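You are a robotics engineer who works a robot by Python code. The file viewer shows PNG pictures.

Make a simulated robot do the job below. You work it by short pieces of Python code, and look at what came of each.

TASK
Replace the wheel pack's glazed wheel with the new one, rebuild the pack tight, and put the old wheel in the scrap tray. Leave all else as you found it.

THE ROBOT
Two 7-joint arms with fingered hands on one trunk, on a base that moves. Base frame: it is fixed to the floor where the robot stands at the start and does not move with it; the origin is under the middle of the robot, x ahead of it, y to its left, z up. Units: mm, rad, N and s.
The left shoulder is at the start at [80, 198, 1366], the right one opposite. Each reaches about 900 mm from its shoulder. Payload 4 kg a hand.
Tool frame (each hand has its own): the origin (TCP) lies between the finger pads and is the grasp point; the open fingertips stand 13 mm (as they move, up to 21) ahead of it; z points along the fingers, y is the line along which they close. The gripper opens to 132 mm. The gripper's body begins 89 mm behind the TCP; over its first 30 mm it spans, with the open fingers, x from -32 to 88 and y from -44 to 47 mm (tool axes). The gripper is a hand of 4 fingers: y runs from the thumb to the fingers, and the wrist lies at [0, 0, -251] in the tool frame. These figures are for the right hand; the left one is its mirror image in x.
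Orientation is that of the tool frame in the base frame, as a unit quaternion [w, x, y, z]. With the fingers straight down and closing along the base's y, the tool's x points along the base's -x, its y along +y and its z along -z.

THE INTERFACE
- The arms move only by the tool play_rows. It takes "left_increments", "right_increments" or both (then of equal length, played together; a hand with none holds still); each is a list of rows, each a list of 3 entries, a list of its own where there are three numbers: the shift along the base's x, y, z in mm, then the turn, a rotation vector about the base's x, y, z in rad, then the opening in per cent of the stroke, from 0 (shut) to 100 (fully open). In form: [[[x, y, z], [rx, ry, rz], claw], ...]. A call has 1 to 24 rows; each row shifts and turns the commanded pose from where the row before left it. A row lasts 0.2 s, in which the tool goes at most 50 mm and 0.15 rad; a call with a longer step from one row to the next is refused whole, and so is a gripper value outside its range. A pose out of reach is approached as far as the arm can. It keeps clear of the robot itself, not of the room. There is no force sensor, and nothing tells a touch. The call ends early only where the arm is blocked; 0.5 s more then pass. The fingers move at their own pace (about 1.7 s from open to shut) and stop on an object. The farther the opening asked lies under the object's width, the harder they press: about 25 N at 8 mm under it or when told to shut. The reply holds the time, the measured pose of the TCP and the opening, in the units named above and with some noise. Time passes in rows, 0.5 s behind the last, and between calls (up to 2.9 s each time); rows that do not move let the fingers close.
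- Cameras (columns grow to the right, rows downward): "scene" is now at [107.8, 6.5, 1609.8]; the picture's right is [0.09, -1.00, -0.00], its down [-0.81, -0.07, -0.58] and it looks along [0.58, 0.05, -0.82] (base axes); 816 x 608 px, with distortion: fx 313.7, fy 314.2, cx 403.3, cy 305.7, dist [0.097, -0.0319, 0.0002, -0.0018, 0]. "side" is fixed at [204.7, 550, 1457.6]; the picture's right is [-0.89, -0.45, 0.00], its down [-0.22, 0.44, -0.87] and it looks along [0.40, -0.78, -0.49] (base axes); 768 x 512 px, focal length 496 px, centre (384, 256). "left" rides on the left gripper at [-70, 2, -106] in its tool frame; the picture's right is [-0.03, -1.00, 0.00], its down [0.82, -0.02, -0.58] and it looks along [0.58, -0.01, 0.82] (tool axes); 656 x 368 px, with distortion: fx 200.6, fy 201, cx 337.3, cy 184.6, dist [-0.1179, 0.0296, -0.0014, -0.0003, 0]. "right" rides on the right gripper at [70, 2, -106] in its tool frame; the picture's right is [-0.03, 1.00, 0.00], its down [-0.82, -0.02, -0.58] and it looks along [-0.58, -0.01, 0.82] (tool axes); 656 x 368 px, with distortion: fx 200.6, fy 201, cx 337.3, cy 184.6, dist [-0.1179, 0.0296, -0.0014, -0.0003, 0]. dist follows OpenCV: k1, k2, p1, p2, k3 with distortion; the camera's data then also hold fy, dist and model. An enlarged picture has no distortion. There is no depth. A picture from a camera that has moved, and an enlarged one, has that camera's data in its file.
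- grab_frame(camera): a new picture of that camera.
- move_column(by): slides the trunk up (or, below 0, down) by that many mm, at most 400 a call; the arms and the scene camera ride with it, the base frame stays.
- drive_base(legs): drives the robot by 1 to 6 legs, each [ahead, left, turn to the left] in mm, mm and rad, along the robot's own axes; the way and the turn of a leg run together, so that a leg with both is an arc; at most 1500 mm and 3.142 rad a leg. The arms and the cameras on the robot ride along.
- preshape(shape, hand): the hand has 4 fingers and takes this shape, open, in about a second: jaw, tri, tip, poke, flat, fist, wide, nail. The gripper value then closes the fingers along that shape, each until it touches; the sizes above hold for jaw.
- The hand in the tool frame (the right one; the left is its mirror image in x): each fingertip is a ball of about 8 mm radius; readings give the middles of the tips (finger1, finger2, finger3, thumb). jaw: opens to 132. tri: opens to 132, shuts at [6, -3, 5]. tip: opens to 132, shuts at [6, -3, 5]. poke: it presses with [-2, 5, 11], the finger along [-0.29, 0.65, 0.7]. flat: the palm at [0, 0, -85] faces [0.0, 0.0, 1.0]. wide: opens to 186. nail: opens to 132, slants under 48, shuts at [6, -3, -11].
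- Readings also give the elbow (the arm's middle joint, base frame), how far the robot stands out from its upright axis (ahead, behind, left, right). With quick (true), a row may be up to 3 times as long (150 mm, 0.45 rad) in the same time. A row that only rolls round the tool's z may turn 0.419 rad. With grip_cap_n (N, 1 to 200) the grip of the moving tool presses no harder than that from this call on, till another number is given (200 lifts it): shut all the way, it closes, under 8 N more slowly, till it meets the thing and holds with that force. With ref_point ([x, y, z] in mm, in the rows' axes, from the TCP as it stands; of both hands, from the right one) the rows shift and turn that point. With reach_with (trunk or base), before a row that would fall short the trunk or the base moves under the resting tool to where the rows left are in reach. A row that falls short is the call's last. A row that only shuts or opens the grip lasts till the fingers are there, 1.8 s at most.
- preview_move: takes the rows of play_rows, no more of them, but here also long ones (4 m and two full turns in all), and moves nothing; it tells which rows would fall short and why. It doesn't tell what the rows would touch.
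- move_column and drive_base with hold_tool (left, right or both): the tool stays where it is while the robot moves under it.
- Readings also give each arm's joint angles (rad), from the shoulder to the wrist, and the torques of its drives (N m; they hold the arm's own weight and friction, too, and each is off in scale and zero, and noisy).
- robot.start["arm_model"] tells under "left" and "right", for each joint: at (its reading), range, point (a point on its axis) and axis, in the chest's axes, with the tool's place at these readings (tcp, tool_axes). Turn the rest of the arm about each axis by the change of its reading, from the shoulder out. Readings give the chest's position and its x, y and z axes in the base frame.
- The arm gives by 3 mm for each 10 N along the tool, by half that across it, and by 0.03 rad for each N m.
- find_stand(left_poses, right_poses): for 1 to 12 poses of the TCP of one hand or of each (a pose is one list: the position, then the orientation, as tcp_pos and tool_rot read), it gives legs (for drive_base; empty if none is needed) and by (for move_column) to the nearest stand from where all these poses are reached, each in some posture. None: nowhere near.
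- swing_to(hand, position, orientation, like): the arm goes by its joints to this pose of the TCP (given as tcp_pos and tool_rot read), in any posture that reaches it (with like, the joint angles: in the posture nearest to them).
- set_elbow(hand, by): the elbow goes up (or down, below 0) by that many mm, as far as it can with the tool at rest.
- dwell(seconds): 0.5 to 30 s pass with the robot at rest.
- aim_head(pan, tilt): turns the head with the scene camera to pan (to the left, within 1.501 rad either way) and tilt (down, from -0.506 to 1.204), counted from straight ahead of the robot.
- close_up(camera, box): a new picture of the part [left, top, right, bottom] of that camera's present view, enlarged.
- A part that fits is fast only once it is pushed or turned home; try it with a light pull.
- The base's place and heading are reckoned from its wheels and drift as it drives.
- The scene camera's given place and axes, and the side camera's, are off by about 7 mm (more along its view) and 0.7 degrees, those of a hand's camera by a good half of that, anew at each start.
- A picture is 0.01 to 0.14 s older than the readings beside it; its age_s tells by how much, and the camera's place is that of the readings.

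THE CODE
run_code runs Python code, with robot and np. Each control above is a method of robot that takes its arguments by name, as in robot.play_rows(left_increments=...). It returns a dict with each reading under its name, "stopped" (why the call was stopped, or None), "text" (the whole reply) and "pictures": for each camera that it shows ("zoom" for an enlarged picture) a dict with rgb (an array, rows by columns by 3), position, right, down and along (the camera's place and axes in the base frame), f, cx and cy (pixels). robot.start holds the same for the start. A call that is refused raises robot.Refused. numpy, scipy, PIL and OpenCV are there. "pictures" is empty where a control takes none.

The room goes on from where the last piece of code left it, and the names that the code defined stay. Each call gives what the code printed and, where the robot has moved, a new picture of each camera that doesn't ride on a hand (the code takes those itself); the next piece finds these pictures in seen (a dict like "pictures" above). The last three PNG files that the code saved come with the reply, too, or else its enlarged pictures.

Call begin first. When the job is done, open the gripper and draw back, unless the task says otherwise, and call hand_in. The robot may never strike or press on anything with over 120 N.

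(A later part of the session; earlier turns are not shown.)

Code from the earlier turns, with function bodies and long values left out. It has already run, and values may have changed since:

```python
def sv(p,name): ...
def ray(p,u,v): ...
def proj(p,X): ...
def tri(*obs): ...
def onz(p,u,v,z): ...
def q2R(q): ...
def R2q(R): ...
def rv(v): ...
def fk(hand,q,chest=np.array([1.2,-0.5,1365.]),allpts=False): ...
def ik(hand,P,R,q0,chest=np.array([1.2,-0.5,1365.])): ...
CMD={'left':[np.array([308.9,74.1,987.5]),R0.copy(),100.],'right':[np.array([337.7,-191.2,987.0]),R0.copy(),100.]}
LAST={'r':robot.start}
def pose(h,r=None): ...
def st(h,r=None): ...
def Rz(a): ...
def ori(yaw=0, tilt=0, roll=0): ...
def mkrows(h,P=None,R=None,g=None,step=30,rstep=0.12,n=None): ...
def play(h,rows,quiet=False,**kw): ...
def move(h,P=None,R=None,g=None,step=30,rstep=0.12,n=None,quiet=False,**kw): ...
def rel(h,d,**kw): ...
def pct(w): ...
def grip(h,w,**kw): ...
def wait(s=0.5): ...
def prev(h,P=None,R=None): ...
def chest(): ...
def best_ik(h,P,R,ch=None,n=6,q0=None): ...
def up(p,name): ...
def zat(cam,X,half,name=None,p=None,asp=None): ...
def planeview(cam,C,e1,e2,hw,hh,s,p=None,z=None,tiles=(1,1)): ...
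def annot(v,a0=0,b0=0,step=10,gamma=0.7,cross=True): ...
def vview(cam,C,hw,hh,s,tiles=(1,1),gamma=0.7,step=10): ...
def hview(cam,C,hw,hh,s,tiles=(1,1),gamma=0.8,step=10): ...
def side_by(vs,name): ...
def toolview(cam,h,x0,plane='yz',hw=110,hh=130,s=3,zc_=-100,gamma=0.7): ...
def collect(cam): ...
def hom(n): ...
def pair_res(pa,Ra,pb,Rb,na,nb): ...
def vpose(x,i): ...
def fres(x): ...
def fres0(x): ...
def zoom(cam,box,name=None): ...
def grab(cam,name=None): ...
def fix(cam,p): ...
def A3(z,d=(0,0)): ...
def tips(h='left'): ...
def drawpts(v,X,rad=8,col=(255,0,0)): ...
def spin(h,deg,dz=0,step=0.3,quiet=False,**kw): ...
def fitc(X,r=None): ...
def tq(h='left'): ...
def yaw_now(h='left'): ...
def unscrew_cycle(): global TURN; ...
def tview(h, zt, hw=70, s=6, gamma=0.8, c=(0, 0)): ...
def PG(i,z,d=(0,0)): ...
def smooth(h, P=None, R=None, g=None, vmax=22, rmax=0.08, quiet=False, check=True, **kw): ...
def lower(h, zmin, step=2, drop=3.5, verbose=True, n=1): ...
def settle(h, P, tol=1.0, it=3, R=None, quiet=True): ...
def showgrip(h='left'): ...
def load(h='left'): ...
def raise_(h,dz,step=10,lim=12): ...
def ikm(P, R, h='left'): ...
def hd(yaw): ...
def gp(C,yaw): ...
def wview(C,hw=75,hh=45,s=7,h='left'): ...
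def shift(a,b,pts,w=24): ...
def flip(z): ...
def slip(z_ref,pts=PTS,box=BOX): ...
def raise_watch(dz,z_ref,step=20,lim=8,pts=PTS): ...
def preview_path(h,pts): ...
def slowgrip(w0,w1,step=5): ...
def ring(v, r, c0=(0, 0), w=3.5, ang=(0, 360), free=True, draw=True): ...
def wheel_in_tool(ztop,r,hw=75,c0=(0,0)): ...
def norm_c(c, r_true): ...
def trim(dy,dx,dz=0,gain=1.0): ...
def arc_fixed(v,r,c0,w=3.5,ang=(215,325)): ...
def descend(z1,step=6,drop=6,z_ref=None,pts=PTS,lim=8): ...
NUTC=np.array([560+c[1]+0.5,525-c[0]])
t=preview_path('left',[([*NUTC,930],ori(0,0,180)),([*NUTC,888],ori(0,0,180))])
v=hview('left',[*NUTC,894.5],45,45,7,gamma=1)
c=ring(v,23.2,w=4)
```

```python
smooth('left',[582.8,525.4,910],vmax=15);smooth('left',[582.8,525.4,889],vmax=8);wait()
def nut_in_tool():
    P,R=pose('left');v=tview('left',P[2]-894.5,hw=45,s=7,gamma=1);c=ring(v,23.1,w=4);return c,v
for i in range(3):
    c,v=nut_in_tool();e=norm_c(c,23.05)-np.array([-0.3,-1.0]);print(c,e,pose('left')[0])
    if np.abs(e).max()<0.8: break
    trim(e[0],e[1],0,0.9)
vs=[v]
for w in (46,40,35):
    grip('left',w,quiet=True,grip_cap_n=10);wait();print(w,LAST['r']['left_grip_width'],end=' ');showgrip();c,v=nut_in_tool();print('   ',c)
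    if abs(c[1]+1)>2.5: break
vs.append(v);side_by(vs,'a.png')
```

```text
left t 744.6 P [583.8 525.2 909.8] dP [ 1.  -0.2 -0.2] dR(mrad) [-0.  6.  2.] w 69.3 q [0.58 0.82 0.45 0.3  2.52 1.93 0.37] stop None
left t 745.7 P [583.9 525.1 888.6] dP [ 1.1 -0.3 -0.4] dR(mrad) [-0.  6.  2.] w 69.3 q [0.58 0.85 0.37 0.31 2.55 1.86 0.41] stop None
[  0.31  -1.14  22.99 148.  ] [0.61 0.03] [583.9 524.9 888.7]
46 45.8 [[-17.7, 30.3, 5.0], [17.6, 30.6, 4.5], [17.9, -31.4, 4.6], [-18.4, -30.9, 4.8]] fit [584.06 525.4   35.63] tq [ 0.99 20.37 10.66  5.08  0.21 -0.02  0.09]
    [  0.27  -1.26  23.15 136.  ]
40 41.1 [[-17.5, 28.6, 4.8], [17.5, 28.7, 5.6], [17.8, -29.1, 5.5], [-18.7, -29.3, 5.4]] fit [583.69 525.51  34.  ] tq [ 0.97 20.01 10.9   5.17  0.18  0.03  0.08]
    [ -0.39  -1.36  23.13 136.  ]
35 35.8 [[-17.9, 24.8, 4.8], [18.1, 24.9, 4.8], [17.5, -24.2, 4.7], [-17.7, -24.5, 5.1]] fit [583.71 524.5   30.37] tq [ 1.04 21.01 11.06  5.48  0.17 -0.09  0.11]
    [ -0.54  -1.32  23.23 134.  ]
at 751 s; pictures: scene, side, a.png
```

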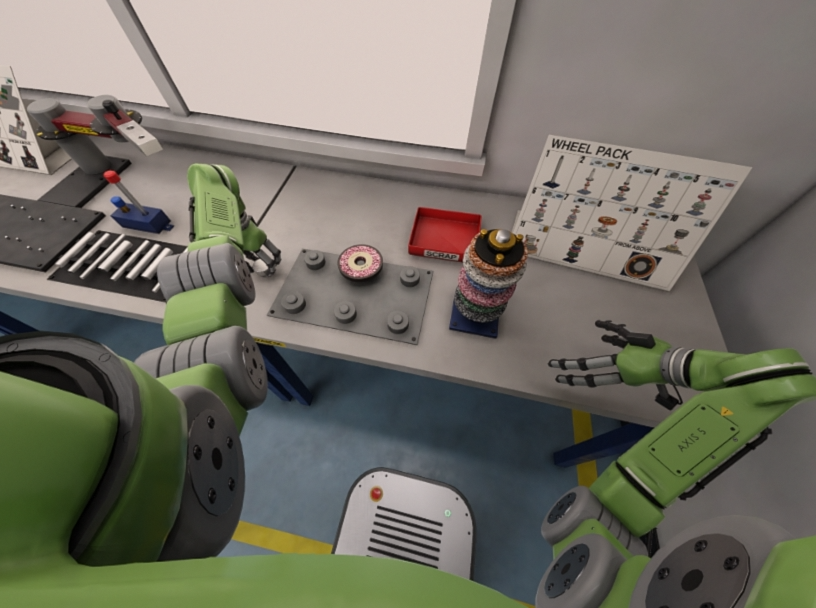

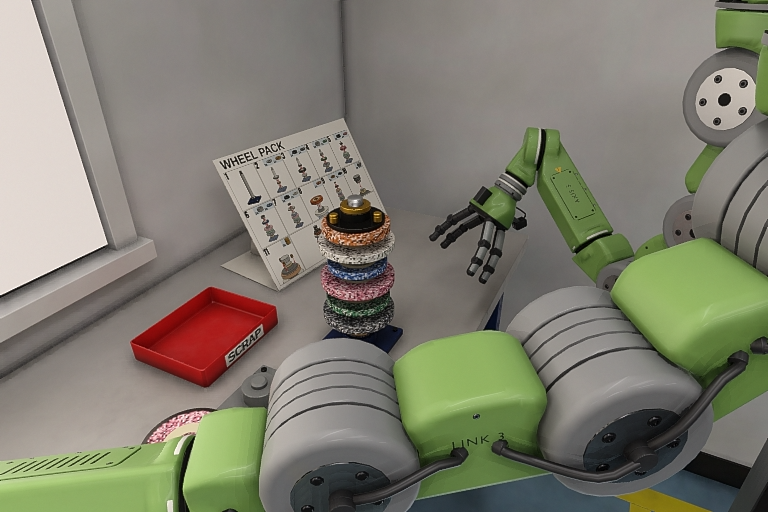

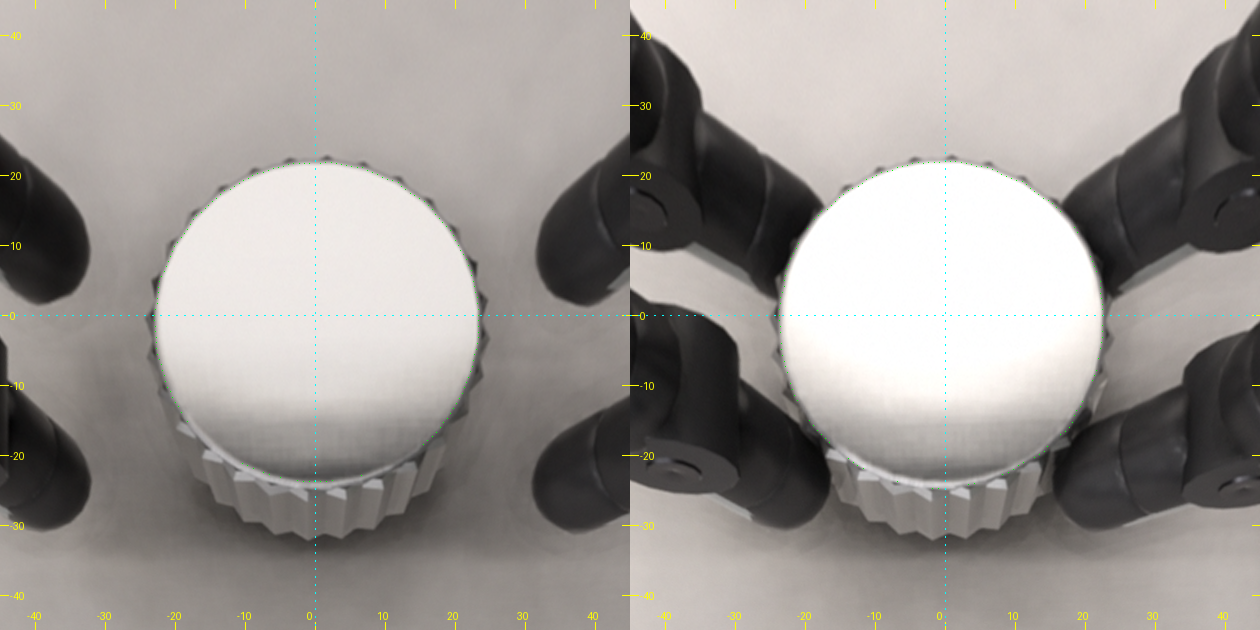

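```python
grip('left',30.5,quiet=True,grip_cap_n=12);wait();print(LAST['r']['left_grip_width'],end=' ');showgrip();c,v0=nut_in_tool();print(c)
ZT=pose('left')[0][2]-894.5
def nut_held():
    v=tview('left',ZT,hw=45,s=7,gamma=1);return ring(v,23.1,w=4),v
if abs(c[1]+1)<2.5 and c[3]>80:
    raise_('left',12,step=7,lim=8);wait(2);c,v=nut_held();print(c);showgrip();side_by([v0,v],'a.png')
```

```text
33.4 [[-18.8, 23.5, 4.8], [17.6, 22.3, 5.3], [17.8, -22.0, 4.9], [-18.6, -23.1, 5.1]] fit [582.75 524.72  29.13] tq [ 1.2  21.43 10.89  5.25  0.13 -0.05  0.1 ]
[ -0.6   -1.31  23.19 122.  ]
  P [583.5 526.  892.9] d [ 0.7  0.6 -1.1] dR [-2.  6.  2.] load 40.7 w 34.2 tq [ 1.15 22.49 12.05  6.17  0.22 -0.05  0.1 ]
  P [583.5 526.2 900.2] d [ 0.7  0.8 -0.8] dR [-0.  4.  2.] load 40.0 w 34.3 tq [ 0.8  22.69 11.66  5.65  0.19 -0.06  0.09]
[ -0.68  -1.24  23.32 121.  ]
[[-17.6, 24.1, 4.7], [18.0, 22.9, 4.1], [17.8, -23.2, 4.4], [-17.8, -23.7, 4.2]] fit [583.1  526.16  29.47] tq [ 0.98 22.29 11.98  5.98  0.21 -0.03  0.1 ]
at 756 s; pictures: scene, side, a.png
```

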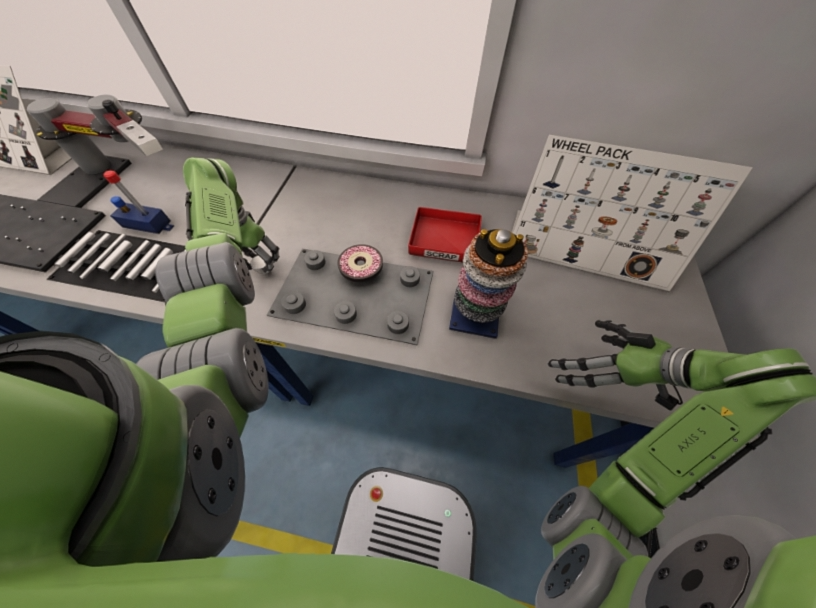

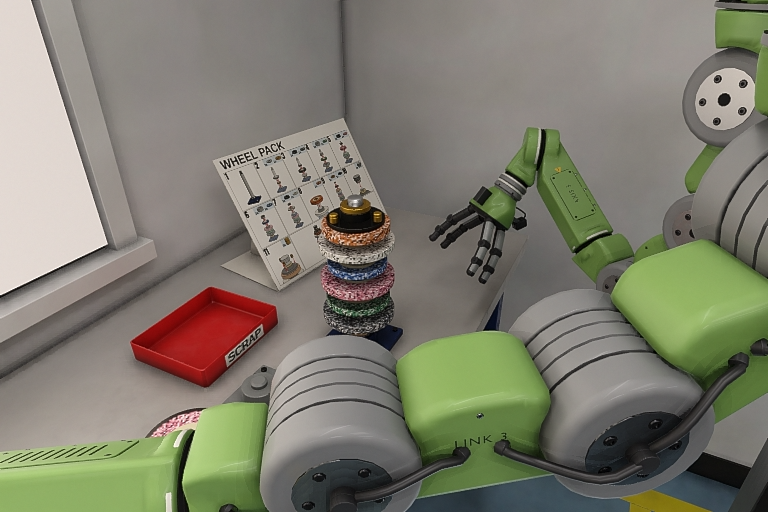

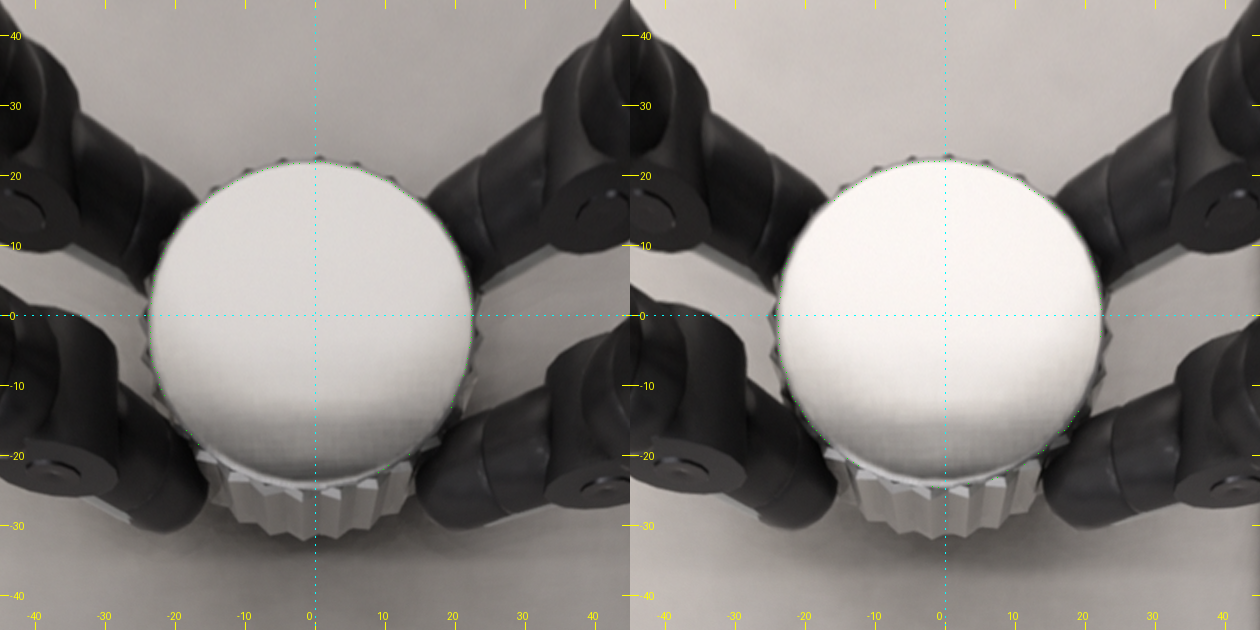

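```python
def chk():
    c,v=nut_held();print('   nut',c,LAST['r']['left_grip_width'])
    assert c[3]>60 and abs(c[1]+1.2)<2.5 and 28<LAST['r']['left_grip_width']<38
smooth('left',[570,490,940],vmax=15);chk()
r=robot.move_column(by=100);LAST['r']=r
for h in CMD: CMD[h][0]=CMD[h][0]+[0,0,100]
st('left');st('right');print(r['chest position'],r['trunk travel left (down, up)']);chk()
smooth('left',[560,300,1080],vmax=25);chk();smooth('left',[600,110,1198],vmax=25);chk();smooth('left',A3(1198),vmax=22);chk()
spin('left',98,step=0.15);chk();smooth('left',A3(1184),vmax=8);wait();st('left');chk()
vb=vview('right',A3(1160),50,35,9,(1,1));vs=vview('side',A3(1160),50,35,9,(1,1));side_by([vb,vs],'b.png')
```

```text
left t 757.4 P [570.8 490.5 939.6] dP [ 0.8  0.5 -0.4] dR(mrad) [-2.  6.  2.] w 34.6 q [0.54 0.57 0.78 0.38 2.4  2.14 0.29] stop None
   nut [ -0.84  -1.24  23.35 119.  ] 34.6
left t 759.2 P [ 571.7  489.4 1039.2] dP [ 1.7 -0.6 -0.8] dR(mrad) [-0.  6.  2.] w 34.6 q [0.54 0.57 0.78 0.37 2.4  2.15 0.29] stop None
right t 759.2 P [ 459.2 -278.2 1068.8] dP [-0.8  1.8 -1.2] dR(mrad) [-1.  2. -2.] w 131.8 q [ 0.65 -0.08  0.41  1.88  2.78  2.71 -0.68] stop None
[4.4, 0.7, 1423.9] [-835.0, 5.0]
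   nut [ -0.85  -1.15  23.36 113.  ] 34.6
left t 762.1 P [ 561.1  300.3 1081.4] dP [1.1 0.3 1.4] dR(mrad) [-0.  6.  2.] w 33.7 q [0.21 0.12 1.26 0.55 2.15 2.5  0.38] stop None
   nut [ -0.68  -1.37  23.32 122.  ] 33.7
left t 766.2 P [ 599.6  109.5 1198. ] dP [-0.4 -0.5 -0. ] dR(mrad) [-4.  4.  2.] w 33.4 q [-0.16  0.49  1.3   0.24  1.96  2.75  0.55] stop None
   nut [ -0.61  -1.16  23.39 132.  ] 33.4
left t 769.3 P [ 568.7  -72.3 1199. ] dP [ 1.1 -0.6  1. ] dR(mrad) [-2.  4.  2.] w 33.6 q [-0.5   0.65  1.04  0.33  1.98  2.72  0.92] stop None
   nut [ -0.65  -1.12  23.44 113.  ] 33.6
left t 772.3 P [ 569.3  -71.7 1198. ] dP [ 1.7 -0.  -0. ] dR(mrad) [-6. -0.  3.] w 33.2 q [-0.5   0.64  0.98  0.43  1.9   2.81  2.54] stop None
   nut [ -0.45  -1.13  23.18 116.  ] 33.2
left t 773.4 P [ 568.6  -71.3 1183.1] dP [ 1.   0.4 -0.9] dR(mrad) [-4.  1.  0.] w 33.6 q [-0.5   0.61  0.97  0.46  1.95  2.76  2.59] stop None
left t 773.9 P [ 568.7  -71.4 1183.2] dP [ 1.1  0.3 -0.8] dR(mrad) [-4.  1.  0.] w 33.1 q [-0.5   0.61  0.97  0.46  1.95  2.76  2.59] stop None
   nut [ -0.41  -1.23  23.11 117.  ] 33.1
at 774 s; pictures: scene, side, b.png
```

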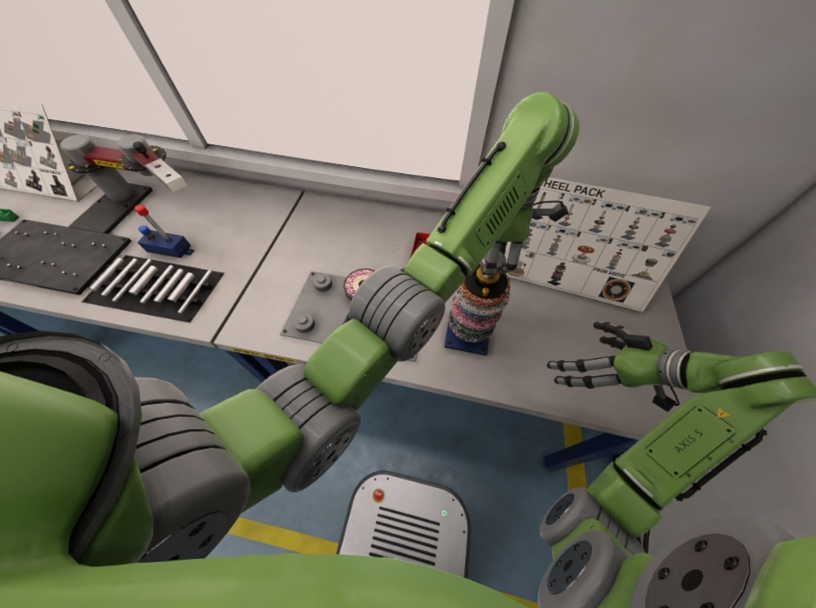

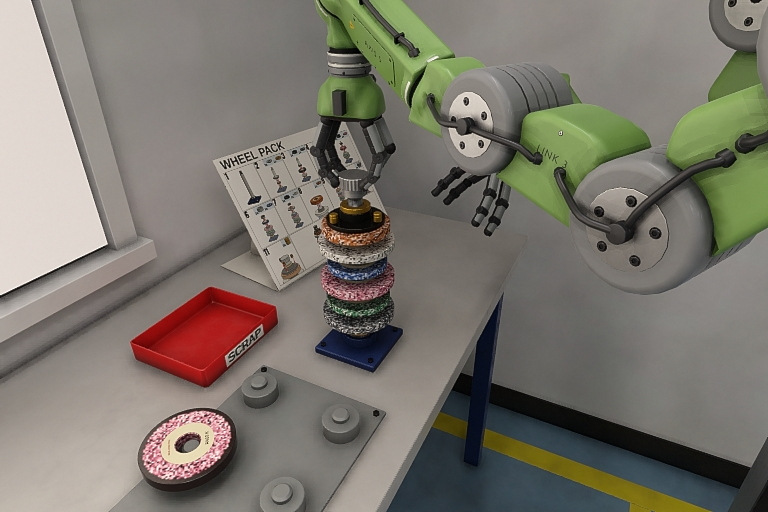

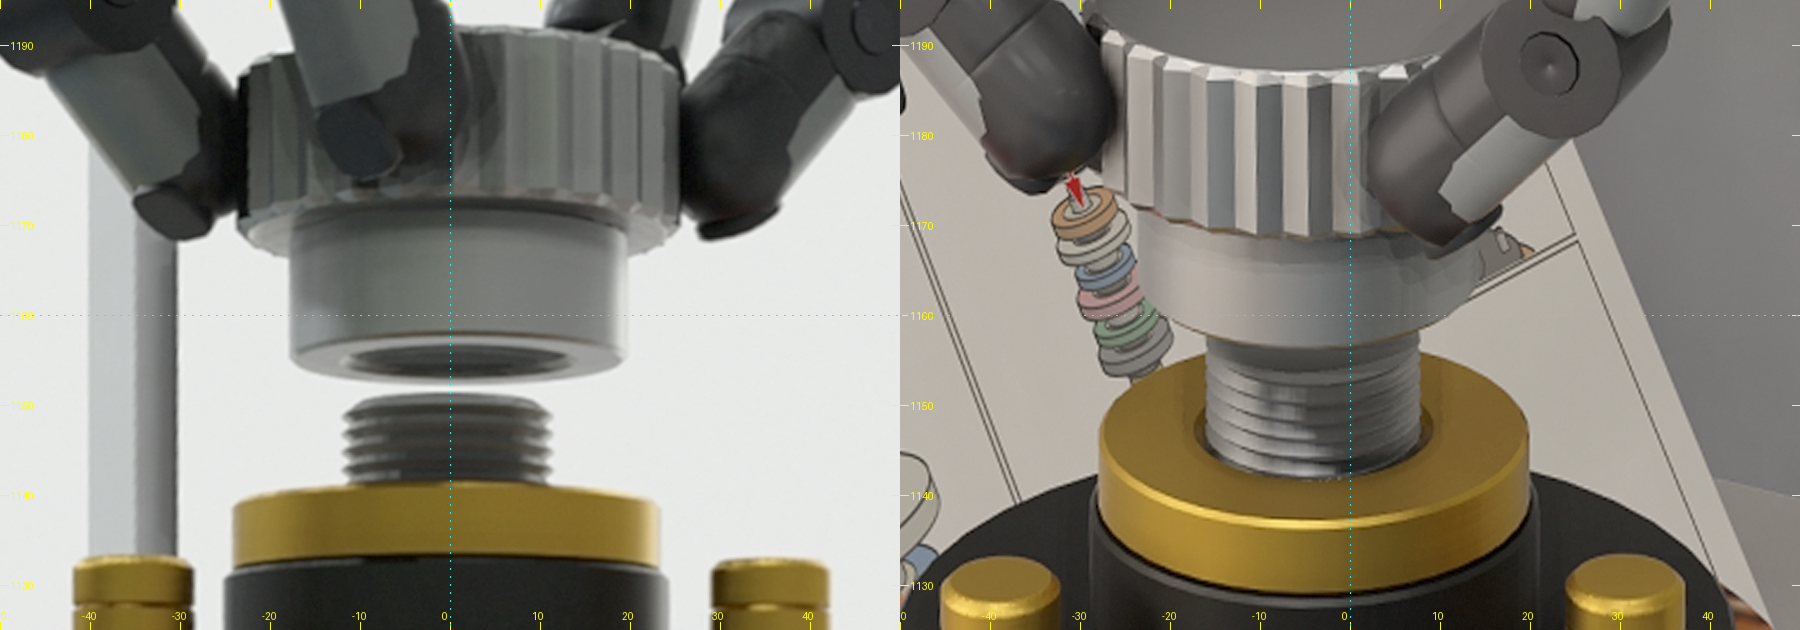

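```python
rel('left',[-1.1,0.7,-2],n=2);wait()
ok=lower('left',1172,step=1.2,drop=3);print(ok)
vb=vview('right',A3(1160),50,35,9,(1,1));vs=vview('side',A3(1160),50,35,9,(1,1));side_by([vb,vs],'b.png');chk()
```

```text
left t 774.8 P [ 566.7  -71.3 1181.8] dP [ 0.2 -0.3 -0.2] dR(mrad) [-6. -0.  0.] w 33.2 q [-0.5   0.6   0.97  0.46  1.95  2.76  2.59] stop None
  cmd z 1180.8 P [ 568.6  -72.  1180.8] dz -0.0 dR [-4.  1.  0.] load 37.8 tq [ 1.41 20.54 11.4   5.81  0.33 -0.08  0.06]
  cmd z 1179.6 P [ 566.5  -70.8 1180.1] dz 0.5 dR [-6. -0.  0.] load 37.6 tq [ 0.82 20.62 11.36  5.62  0.28  0.    0.11]
  cmd z 1178.4 P [ 568.2  -71.8 1178.3] dz -0.1 dR [-4.  1.  0.] load 37.6 tq [ 1.05 19.76 11.95  5.86  0.24  0.    0.09]
  cmd z 1177.2 P [ 567.2  -71.6 1177.6] dz 0.4 dR [-6. -0.  0.] load 36.5 tq [ 1.06 19.96 11.15  5.43  0.27  0.07  0.11]
  cmd z 1176.0 P [ 567.4  -71.4 1177.1] dz 1.1 dR [-6.  2. -2.] load 35.5 tq [ 1.54 19.48 11.07  4.91  0.06 -0.02  0.09]
  cmd z 1174.8 P [ 566.7  -70.9 1176.2] dz 1.4 dR [-6. -0. -2.] load 30.7 tq [ 0.94 17.36  9.48  3.88  0.27  0.21  0.09]
True
   nut [ -0.17  -1.    23.34 122.  ] 33.8
at 780 s; pictures: scene, side, b.png
```

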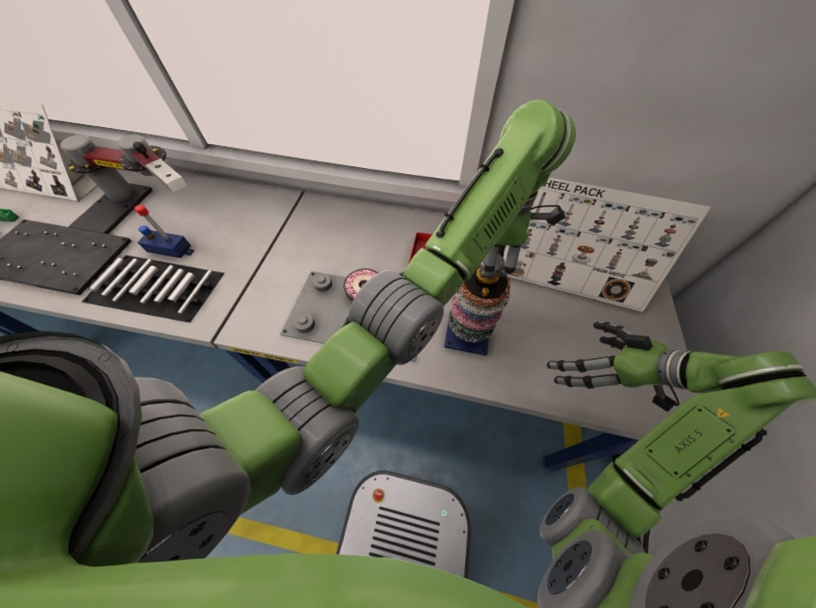

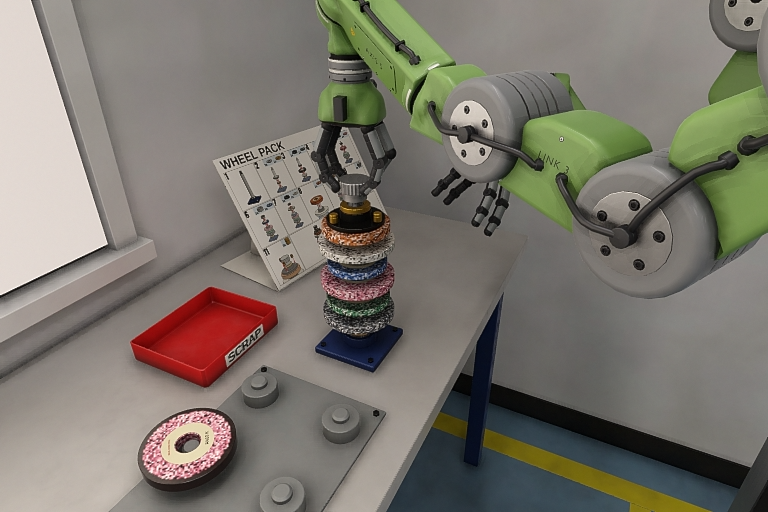

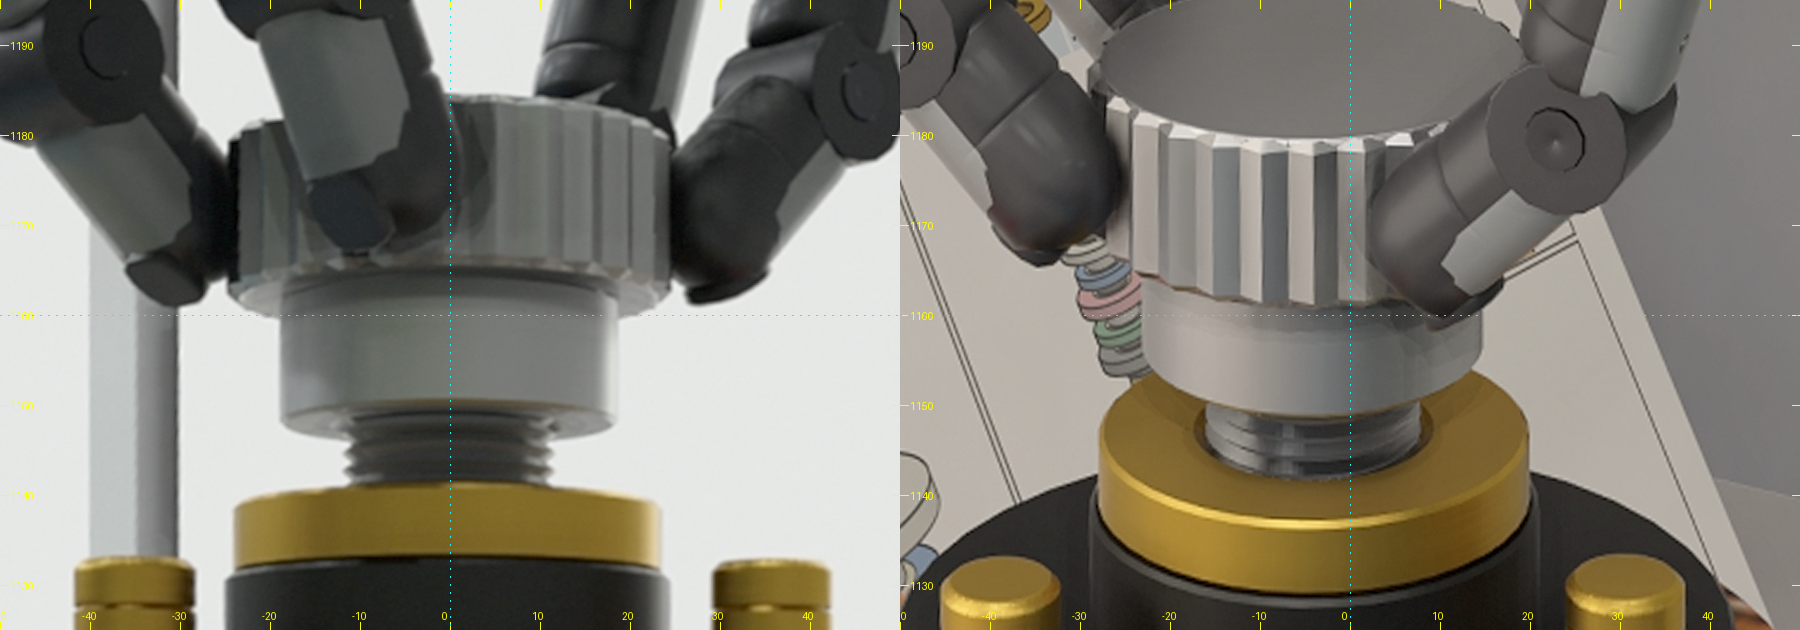

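```python
rel('left',[0.6,-0.3,0],quiet=True);TURN=0
for i in range(6):
    spin('left',-50,dz=-0.33,step=0.18);TURN+=50;print('   tq',tq(),'load %.1f'%load(),TURN)
vb=vview('right',A3(1160),50,35,9,(1,1));vs=vview('side',A3(1160),50,35,9,(1,1));side_by([vb,vs],'b.png')
```

```text
left t 781.7 P [ 566.8  -70.7 1175.8] dP [-0.3   0.6   1.33] dR(mrad) [ 0.  0. -4.] w 34.3 q [-0.5   0.58  1.08  0.3   2.1   2.57  1.86] stop None
   tq [ 0.73 16.02  8.82  3.45  0.42  0.45  0.  ] load 28.3 50
left t 783.2 P [ 567.3  -70.7 1176.1] dP [0.2  0.6  1.96] dR(mrad) [ 0.  6. -3.] w 34.2 q [-0.5   0.61  1.11  0.22  2.14  2.53  1.03] stop None
   tq [-0.26 16.6   8.59  3.81  0.69  0.5   0.01] load 29.0 100
left t 784.7 P [ 567.4  -71.1 1175.6] dP [0.3  0.2  1.79] dR(mrad) [ 3.  1. -1.] w 34.2 q [-0.51  0.61  1.11  0.21  2.15  2.51  0.18] stop None
   tq [ 0.5  15.87  8.32  3.32  0.3   0.14  0.02] load 27.5 150
left t 786.2 P [ 567.4  -71.6 1175.8] dP [ 0.3  -0.3   2.32] dR(mrad) [ 7. -2. -0.] w 34.2 q [-0.51  0.61  1.14  0.17  2.16  2.49 -0.68] stop None
   tq [ 0.33 14.31  8.14  3.17  0.38  0.39  0.03] load 25.6 200
left t 787.7 P [ 567.3  -71.3 1175.4] dP [0.2  0.   2.25] dR(mrad) [-1. -4. -4.] w 34.7 q [-0.5   0.6   1.14  0.2   2.16  2.5  -1.56] stop None
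   tq [ 0.91 15.43  7.69  3.14  0.15  0.09  0.02] load 26.3 250
left t 789.2 P [ 567.   -71.2 1174. ] dP [-0.1   0.1   1.18] dR(mrad) [-2. -2. -3.] w 34.7 q [-0.5   0.61  1.14  0.17  2.16  2.49 -2.43] stop None
   tq [ 0.1  15.44  8.05  3.36  0.64  0.01  0.04] load 26.9 300
at 789 s; pictures: scene, side, b.png
```

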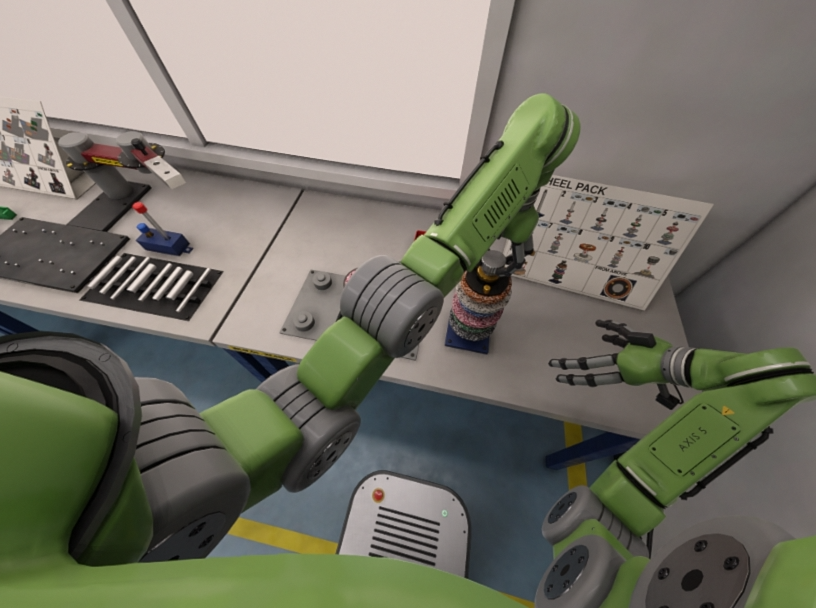

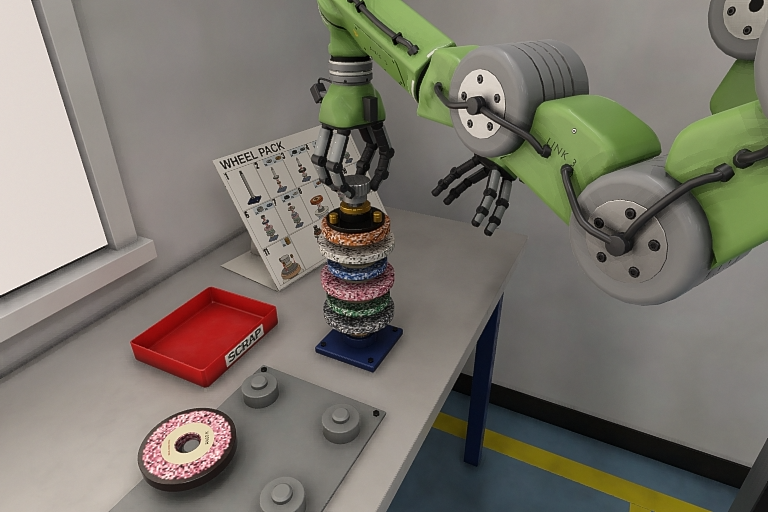

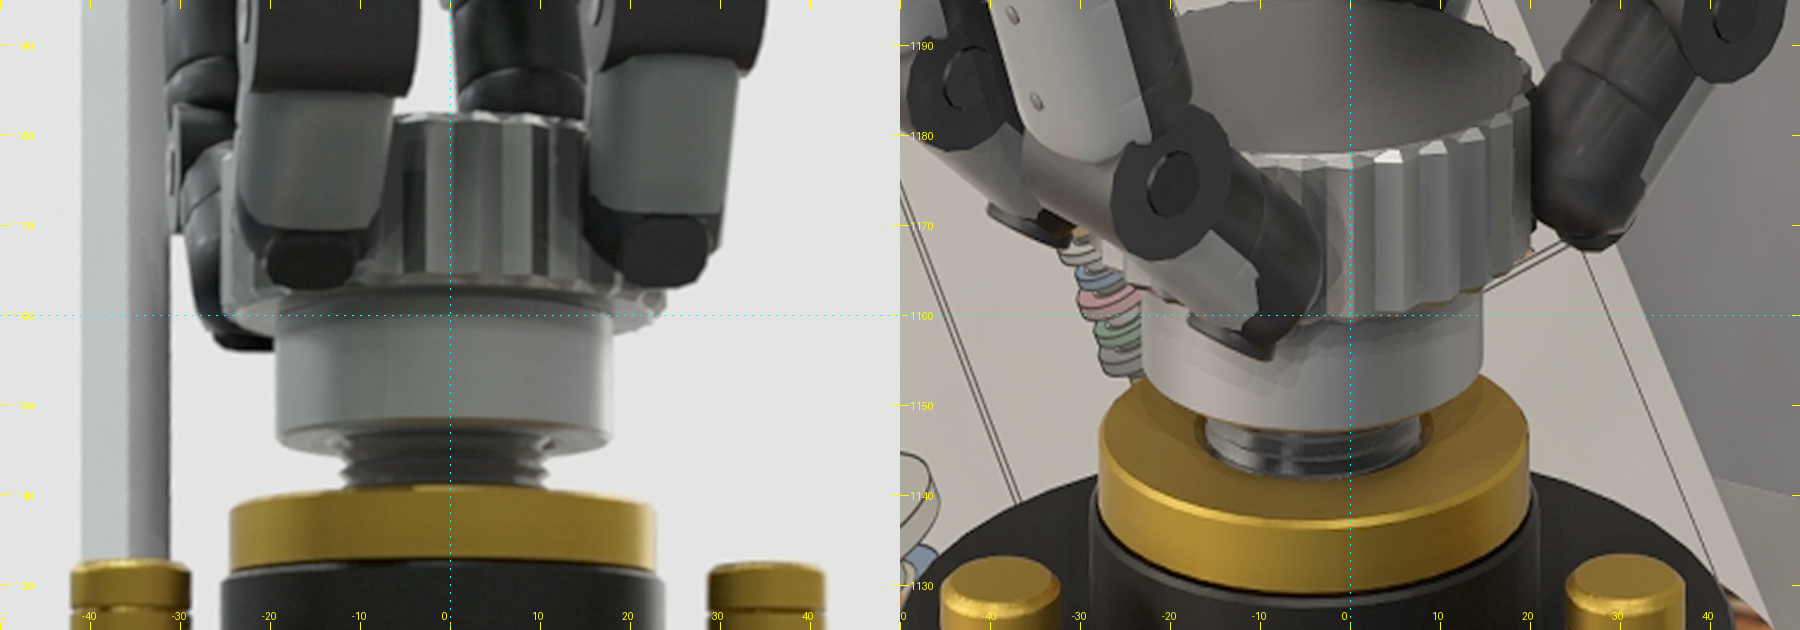

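```python
rel('left',[0,0,4.5],n=2);print('pull load %.1f'%load(),tq())
caught=load()>38.5;print(caught)
rel('left',[0,0,-2.7],n=2);print('load %.1f'%load())
def screw_cycle(total=300,stepdeg=60,w=28,cap=15):
    global TURN
    grip('left',60,quiet=True);spin('left',total,step=0.4,quiet=True)
    grip('left',40,quiet=True);grip('left',w,grip_cap_n=cap,quiet=True);wait();st('left');print('   tq',tq(),'load %.1f'%load())
    for i in range(total//stepdeg):
        spin('left',-stepdeg,dz=-2*stepdeg/360,step=0.22);TURN+=stepdeg;print('   tq',tq(),'load %.1f'%load(),TURN)
        if tq()[6]<-0.12: return False
    return True
if caught:
    for k in range(3):
        if not screw_cycle(): break
vb=vview('right',A3(1155),50,35,9,(1,1));vs=vview('side',A3(1155),50,35,9,(1,1));side_by([vb,vs],'b.png')
```

```text
left t 790.1 P [ 567.   -71.3 1174.5] dP [-0.1   0.   -2.82] dR(mrad) [-0.  0.  2.] w 34.7 q [-0.51  0.62  1.14  0.2   2.13  2.53 -2.46] stop None
pull load 38.4 [ 0.32 20.11 11.75  6.52  0.56 -0.08  0.14]
False
left t 791.0 P [ 567.   -71.1 1174.3] dP [-0.1   0.2  -0.32] dR(mrad) [-0. -2.  2.] w 34.7 q [-0.5   0.61  1.14  0.2   2.14  2.53 -2.46] stop None
load 33.5
at 791 s; pictures: scene, side, b.png
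```

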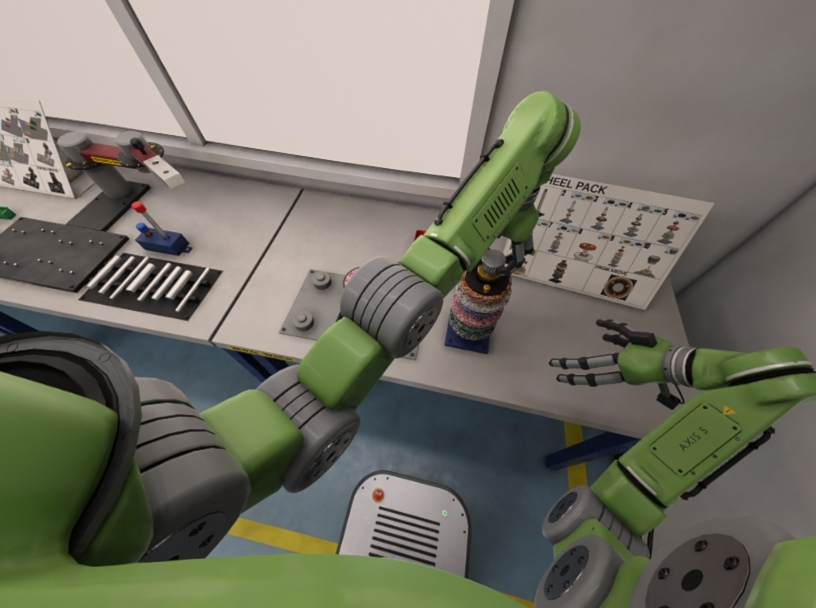

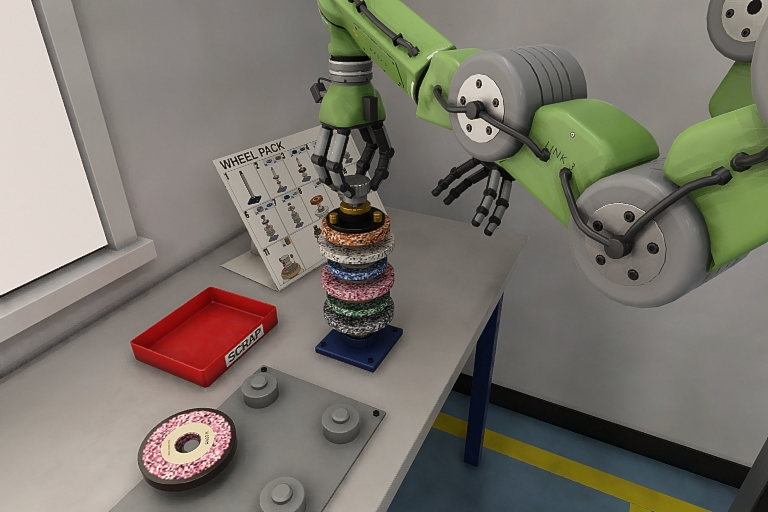

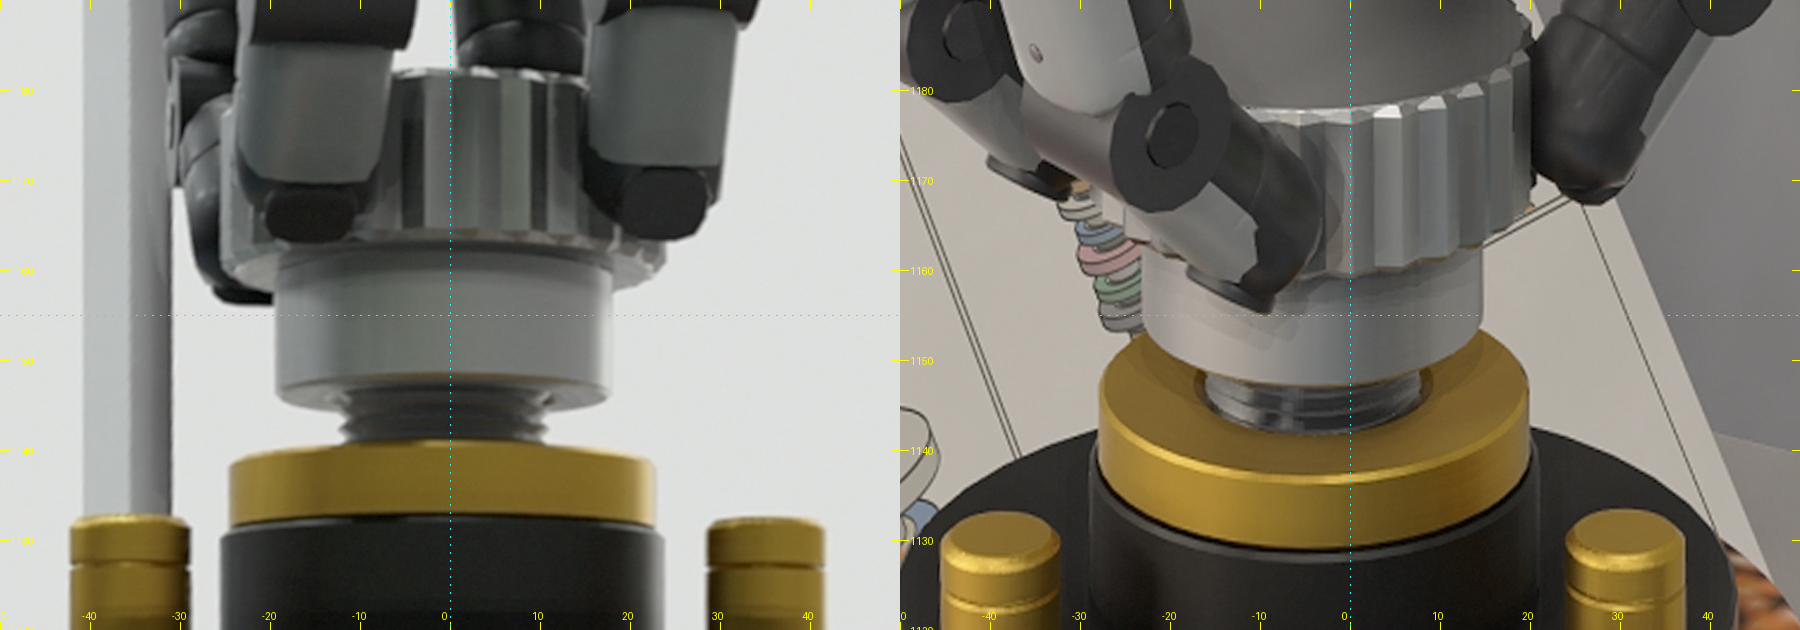

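```python
for k in range(3):
    if not screw_cycle(): break
vb=vview('right',A3(1155),50,35,9,(1,1));vs=vview('side',A3(1155),50,35,9,(1,1));side_by([vb,vs],'b.png')
```

```text
left t 798.7 P [ 567.2  -71.1 1171.9] dP [ 0.1   0.2  -2.72] dR(mrad) [-6. -0. -2.] w 33.6 q [-0.5   0.6   0.98  0.45  1.96  2.74  2.6 ] stop None
   tq [ 0.82 19.01 11.26  5.37  0.37  0.04  0.06] load 35.6
left t 800.2 P [ 567.5  -71.2 1171.6] dP [ 0.4   0.1  -2.69] dR(mrad) [-2.  6.  1.] w 33.6 q [-0.5   0.6   1.11  0.24  2.13  2.54  1.72] stop None
   tq [ 0.64 17.65 10.48  4.61  0.32  0.43  0.09] load 32.7 360
left t 801.7 P [ 567.8  -71.8 1172.3] dP [ 0.7  -0.5  -1.65] dR(mrad) [ 4. -1. -5.] w 33.1 q [-0.5   0.61  1.12  0.21  2.14  2.52  0.69] stop None
   tq [ 1.75 18.34 10.51  4.9  -0.04 -0.13  0.1 ] load 33.8 420
left t 803.3 P [ 567.2  -71.8 1172.3] dP [ 0.1  -0.5  -1.32] dR(mrad) [1. 4. 3.] w 34.0 q [-0.5   0.61  1.11  0.22  2.14  2.53 -0.36] stop None
   tq [ 1.4  17.64 10.19  4.94 -0.13 -0.05  0.  ] load 32.8 480
left t 804.8 P [ 566.9  -71.5 1172. ] dP [-0.2  -0.2  -1.29] dR(mrad) [ 5. -2.  3.] w 34.1 q [-0.51  0.61  1.13  0.2   2.14  2.52 -1.4 ] stop None
   tq [ 1.21 17.33  9.2   4.36 -0.1  -0.23  0.09] load 30.9 540
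left t 806.3 P [ 567.3  -71.1 1171.6] dP [ 0.2   0.2  -1.35] dR(mrad) [ 4. -1. -3.] w 34.2 q [-0.5   0.62  1.15  0.16  2.15  2.5  -2.44] stop None
   tq [ 1.51 17.2   9.65  4.21 -0.12 -0.11  0.09] load 31.1 600
left t 813.6 P [ 567.3  -71.1 1170. ] dP [ 0.2   0.2  -2.95] dR(mrad) [-4.  1.  0.] w 33.6 q [-0.5   0.6   1.01  0.41  2.    2.69  2.64] stop None
   tq [ 0.68 19.25 11.03  5.38  0.39  0.14  0.15] load 35.7
left t 815.4 P [ 568.4  -72.  1169.1] dP [ 1.3  -0.7  -3.52] dR(mrad) [-1.  4.  7.] w 33.1 q [-0.5   0.61  1.11  0.22  2.14  2.52  1.74] stop None
   tq [ 1.36 18.52 10.33  5.11  0.13 -0.04  0.13] load 34.0 660
left t 817.0 P [ 568.3  -72.3 1168.6] dP [ 1.2  -1.   -3.69] dR(mrad) [-1.  6.  2.] w 33.2 q [-0.5   0.61  1.12  0.2   2.15  2.52  0.69] stop None
   tq [ 2.57 17.77 10.52  4.65 -0.42 -0.18  0.02] load 32.9 720
left t 818.5 P [ 568.2  -72.1 1167.8] dP [ 1.1  -0.8  -4.15] dR(mrad) [ 2.  6. -5.] w 33.4 q [-0.5   0.62  1.14  0.17  2.15  2.51 -0.35] stop None
   tq [ 2.36 17.55 10.42  4.54 -0.48 -0.2   0.04] load 32.5 780
left t 820.0 P [ 567.8  -71.7 1167.5] dP [ 0.7  -0.4  -4.12] dR(mrad) [ 6.  2. -1.] w 34.6 q [-0.51  0.61  1.14  0.17  2.15  2.51 -1.39] stop None
   tq [ 1.73 17.84 10.37  5.2  -0.19 -0.28  0.09] load 33.4 840
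left t 821.5 P [ 567.   -71.5 1168.6] dP [-0.1  -0.2  -2.69] dR(mrad) [-2.  0.  2.] w 33.4 q [-0.5   0.62  1.16  0.15  2.15  2.5  -2.44] stop None
   tq [ 1.38 18.23 10.58  5.27 -0.03 -0.22  0.1 ] load 34.1 900
left t 828.7 P [ 568.6  -71.6 1167.8] dP [ 1.5  -0.3  -3.49] dR(mrad) [-0.  3. -2.] w 33.8 q [-0.5   0.61  0.97  0.45  1.94  2.76  2.58] stop None
   tq [ 1.16 19.73 11.4   5.64  0.16 -0.15  0.1 ] load 36.8
left t 830.2 P [ 568.8  -72.  1167.3] dP [ 1.7  -0.7  -3.65] dR(mrad) [-3.  3. -1.] w 33.4 q [-0.5   0.61  1.11  0.23  2.13  2.55  1.71] stop None
   tq [ 1.79 18.8  10.1   5.15 -0.13 -0.1   0.09] load 34.0 960
left t 831.7 P [ 567.8  -73.  1166.6] dP [ 0.7  -1.7  -4.02] dR(mrad) [ 1.  4. -0.] w 32.7 q [-0.5   0.62  1.11  0.22  2.1   2.57  0.65] stop None
   tq [ 1.51 17.64  9.84  4.85  0.01  0.15  0.08] load 32.3 1020
left t 833.3 P [ 567.3  -73.3 1166.2] dP [ 0.2  -2.   -4.09] dR(mrad) [5. 3. 0.] w 33.3 q [-0.5   0.62  1.12  0.2   2.13  2.54 -0.37] stop None
   tq [ 2.48 17.73 10.53  4.67 -0.33 -0.27  0.04] load 32.9 1080
left t 834.8 P [ 566.5  -71.  1166.6] dP [-0.6   0.3  -3.35] dR(mrad) [ 3.  3. -1.] w 33.2 q [-0.5   0.62  1.13  0.2   2.11  2.56 -1.44] stop None
   tq [ 3.   18.34 10.78  5.38 -0.51 -0.58  0.03] load 34.5 1140
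left t 836.3 P [ 567.4  -71.2 1166.9] dP [ 0.3   0.1  -2.72] dR(mrad) [ 2. -0.  2.] w 33.5 q [-0.5   0.65  1.2   0.05  2.19  2.45 -2.4 ] stop None
   tq [ 1.59 18.48 10.07  5.5   0.02 -0.1   0.09] load 34.0 1200
at 836 s; pictures: scene, side, b.png
```

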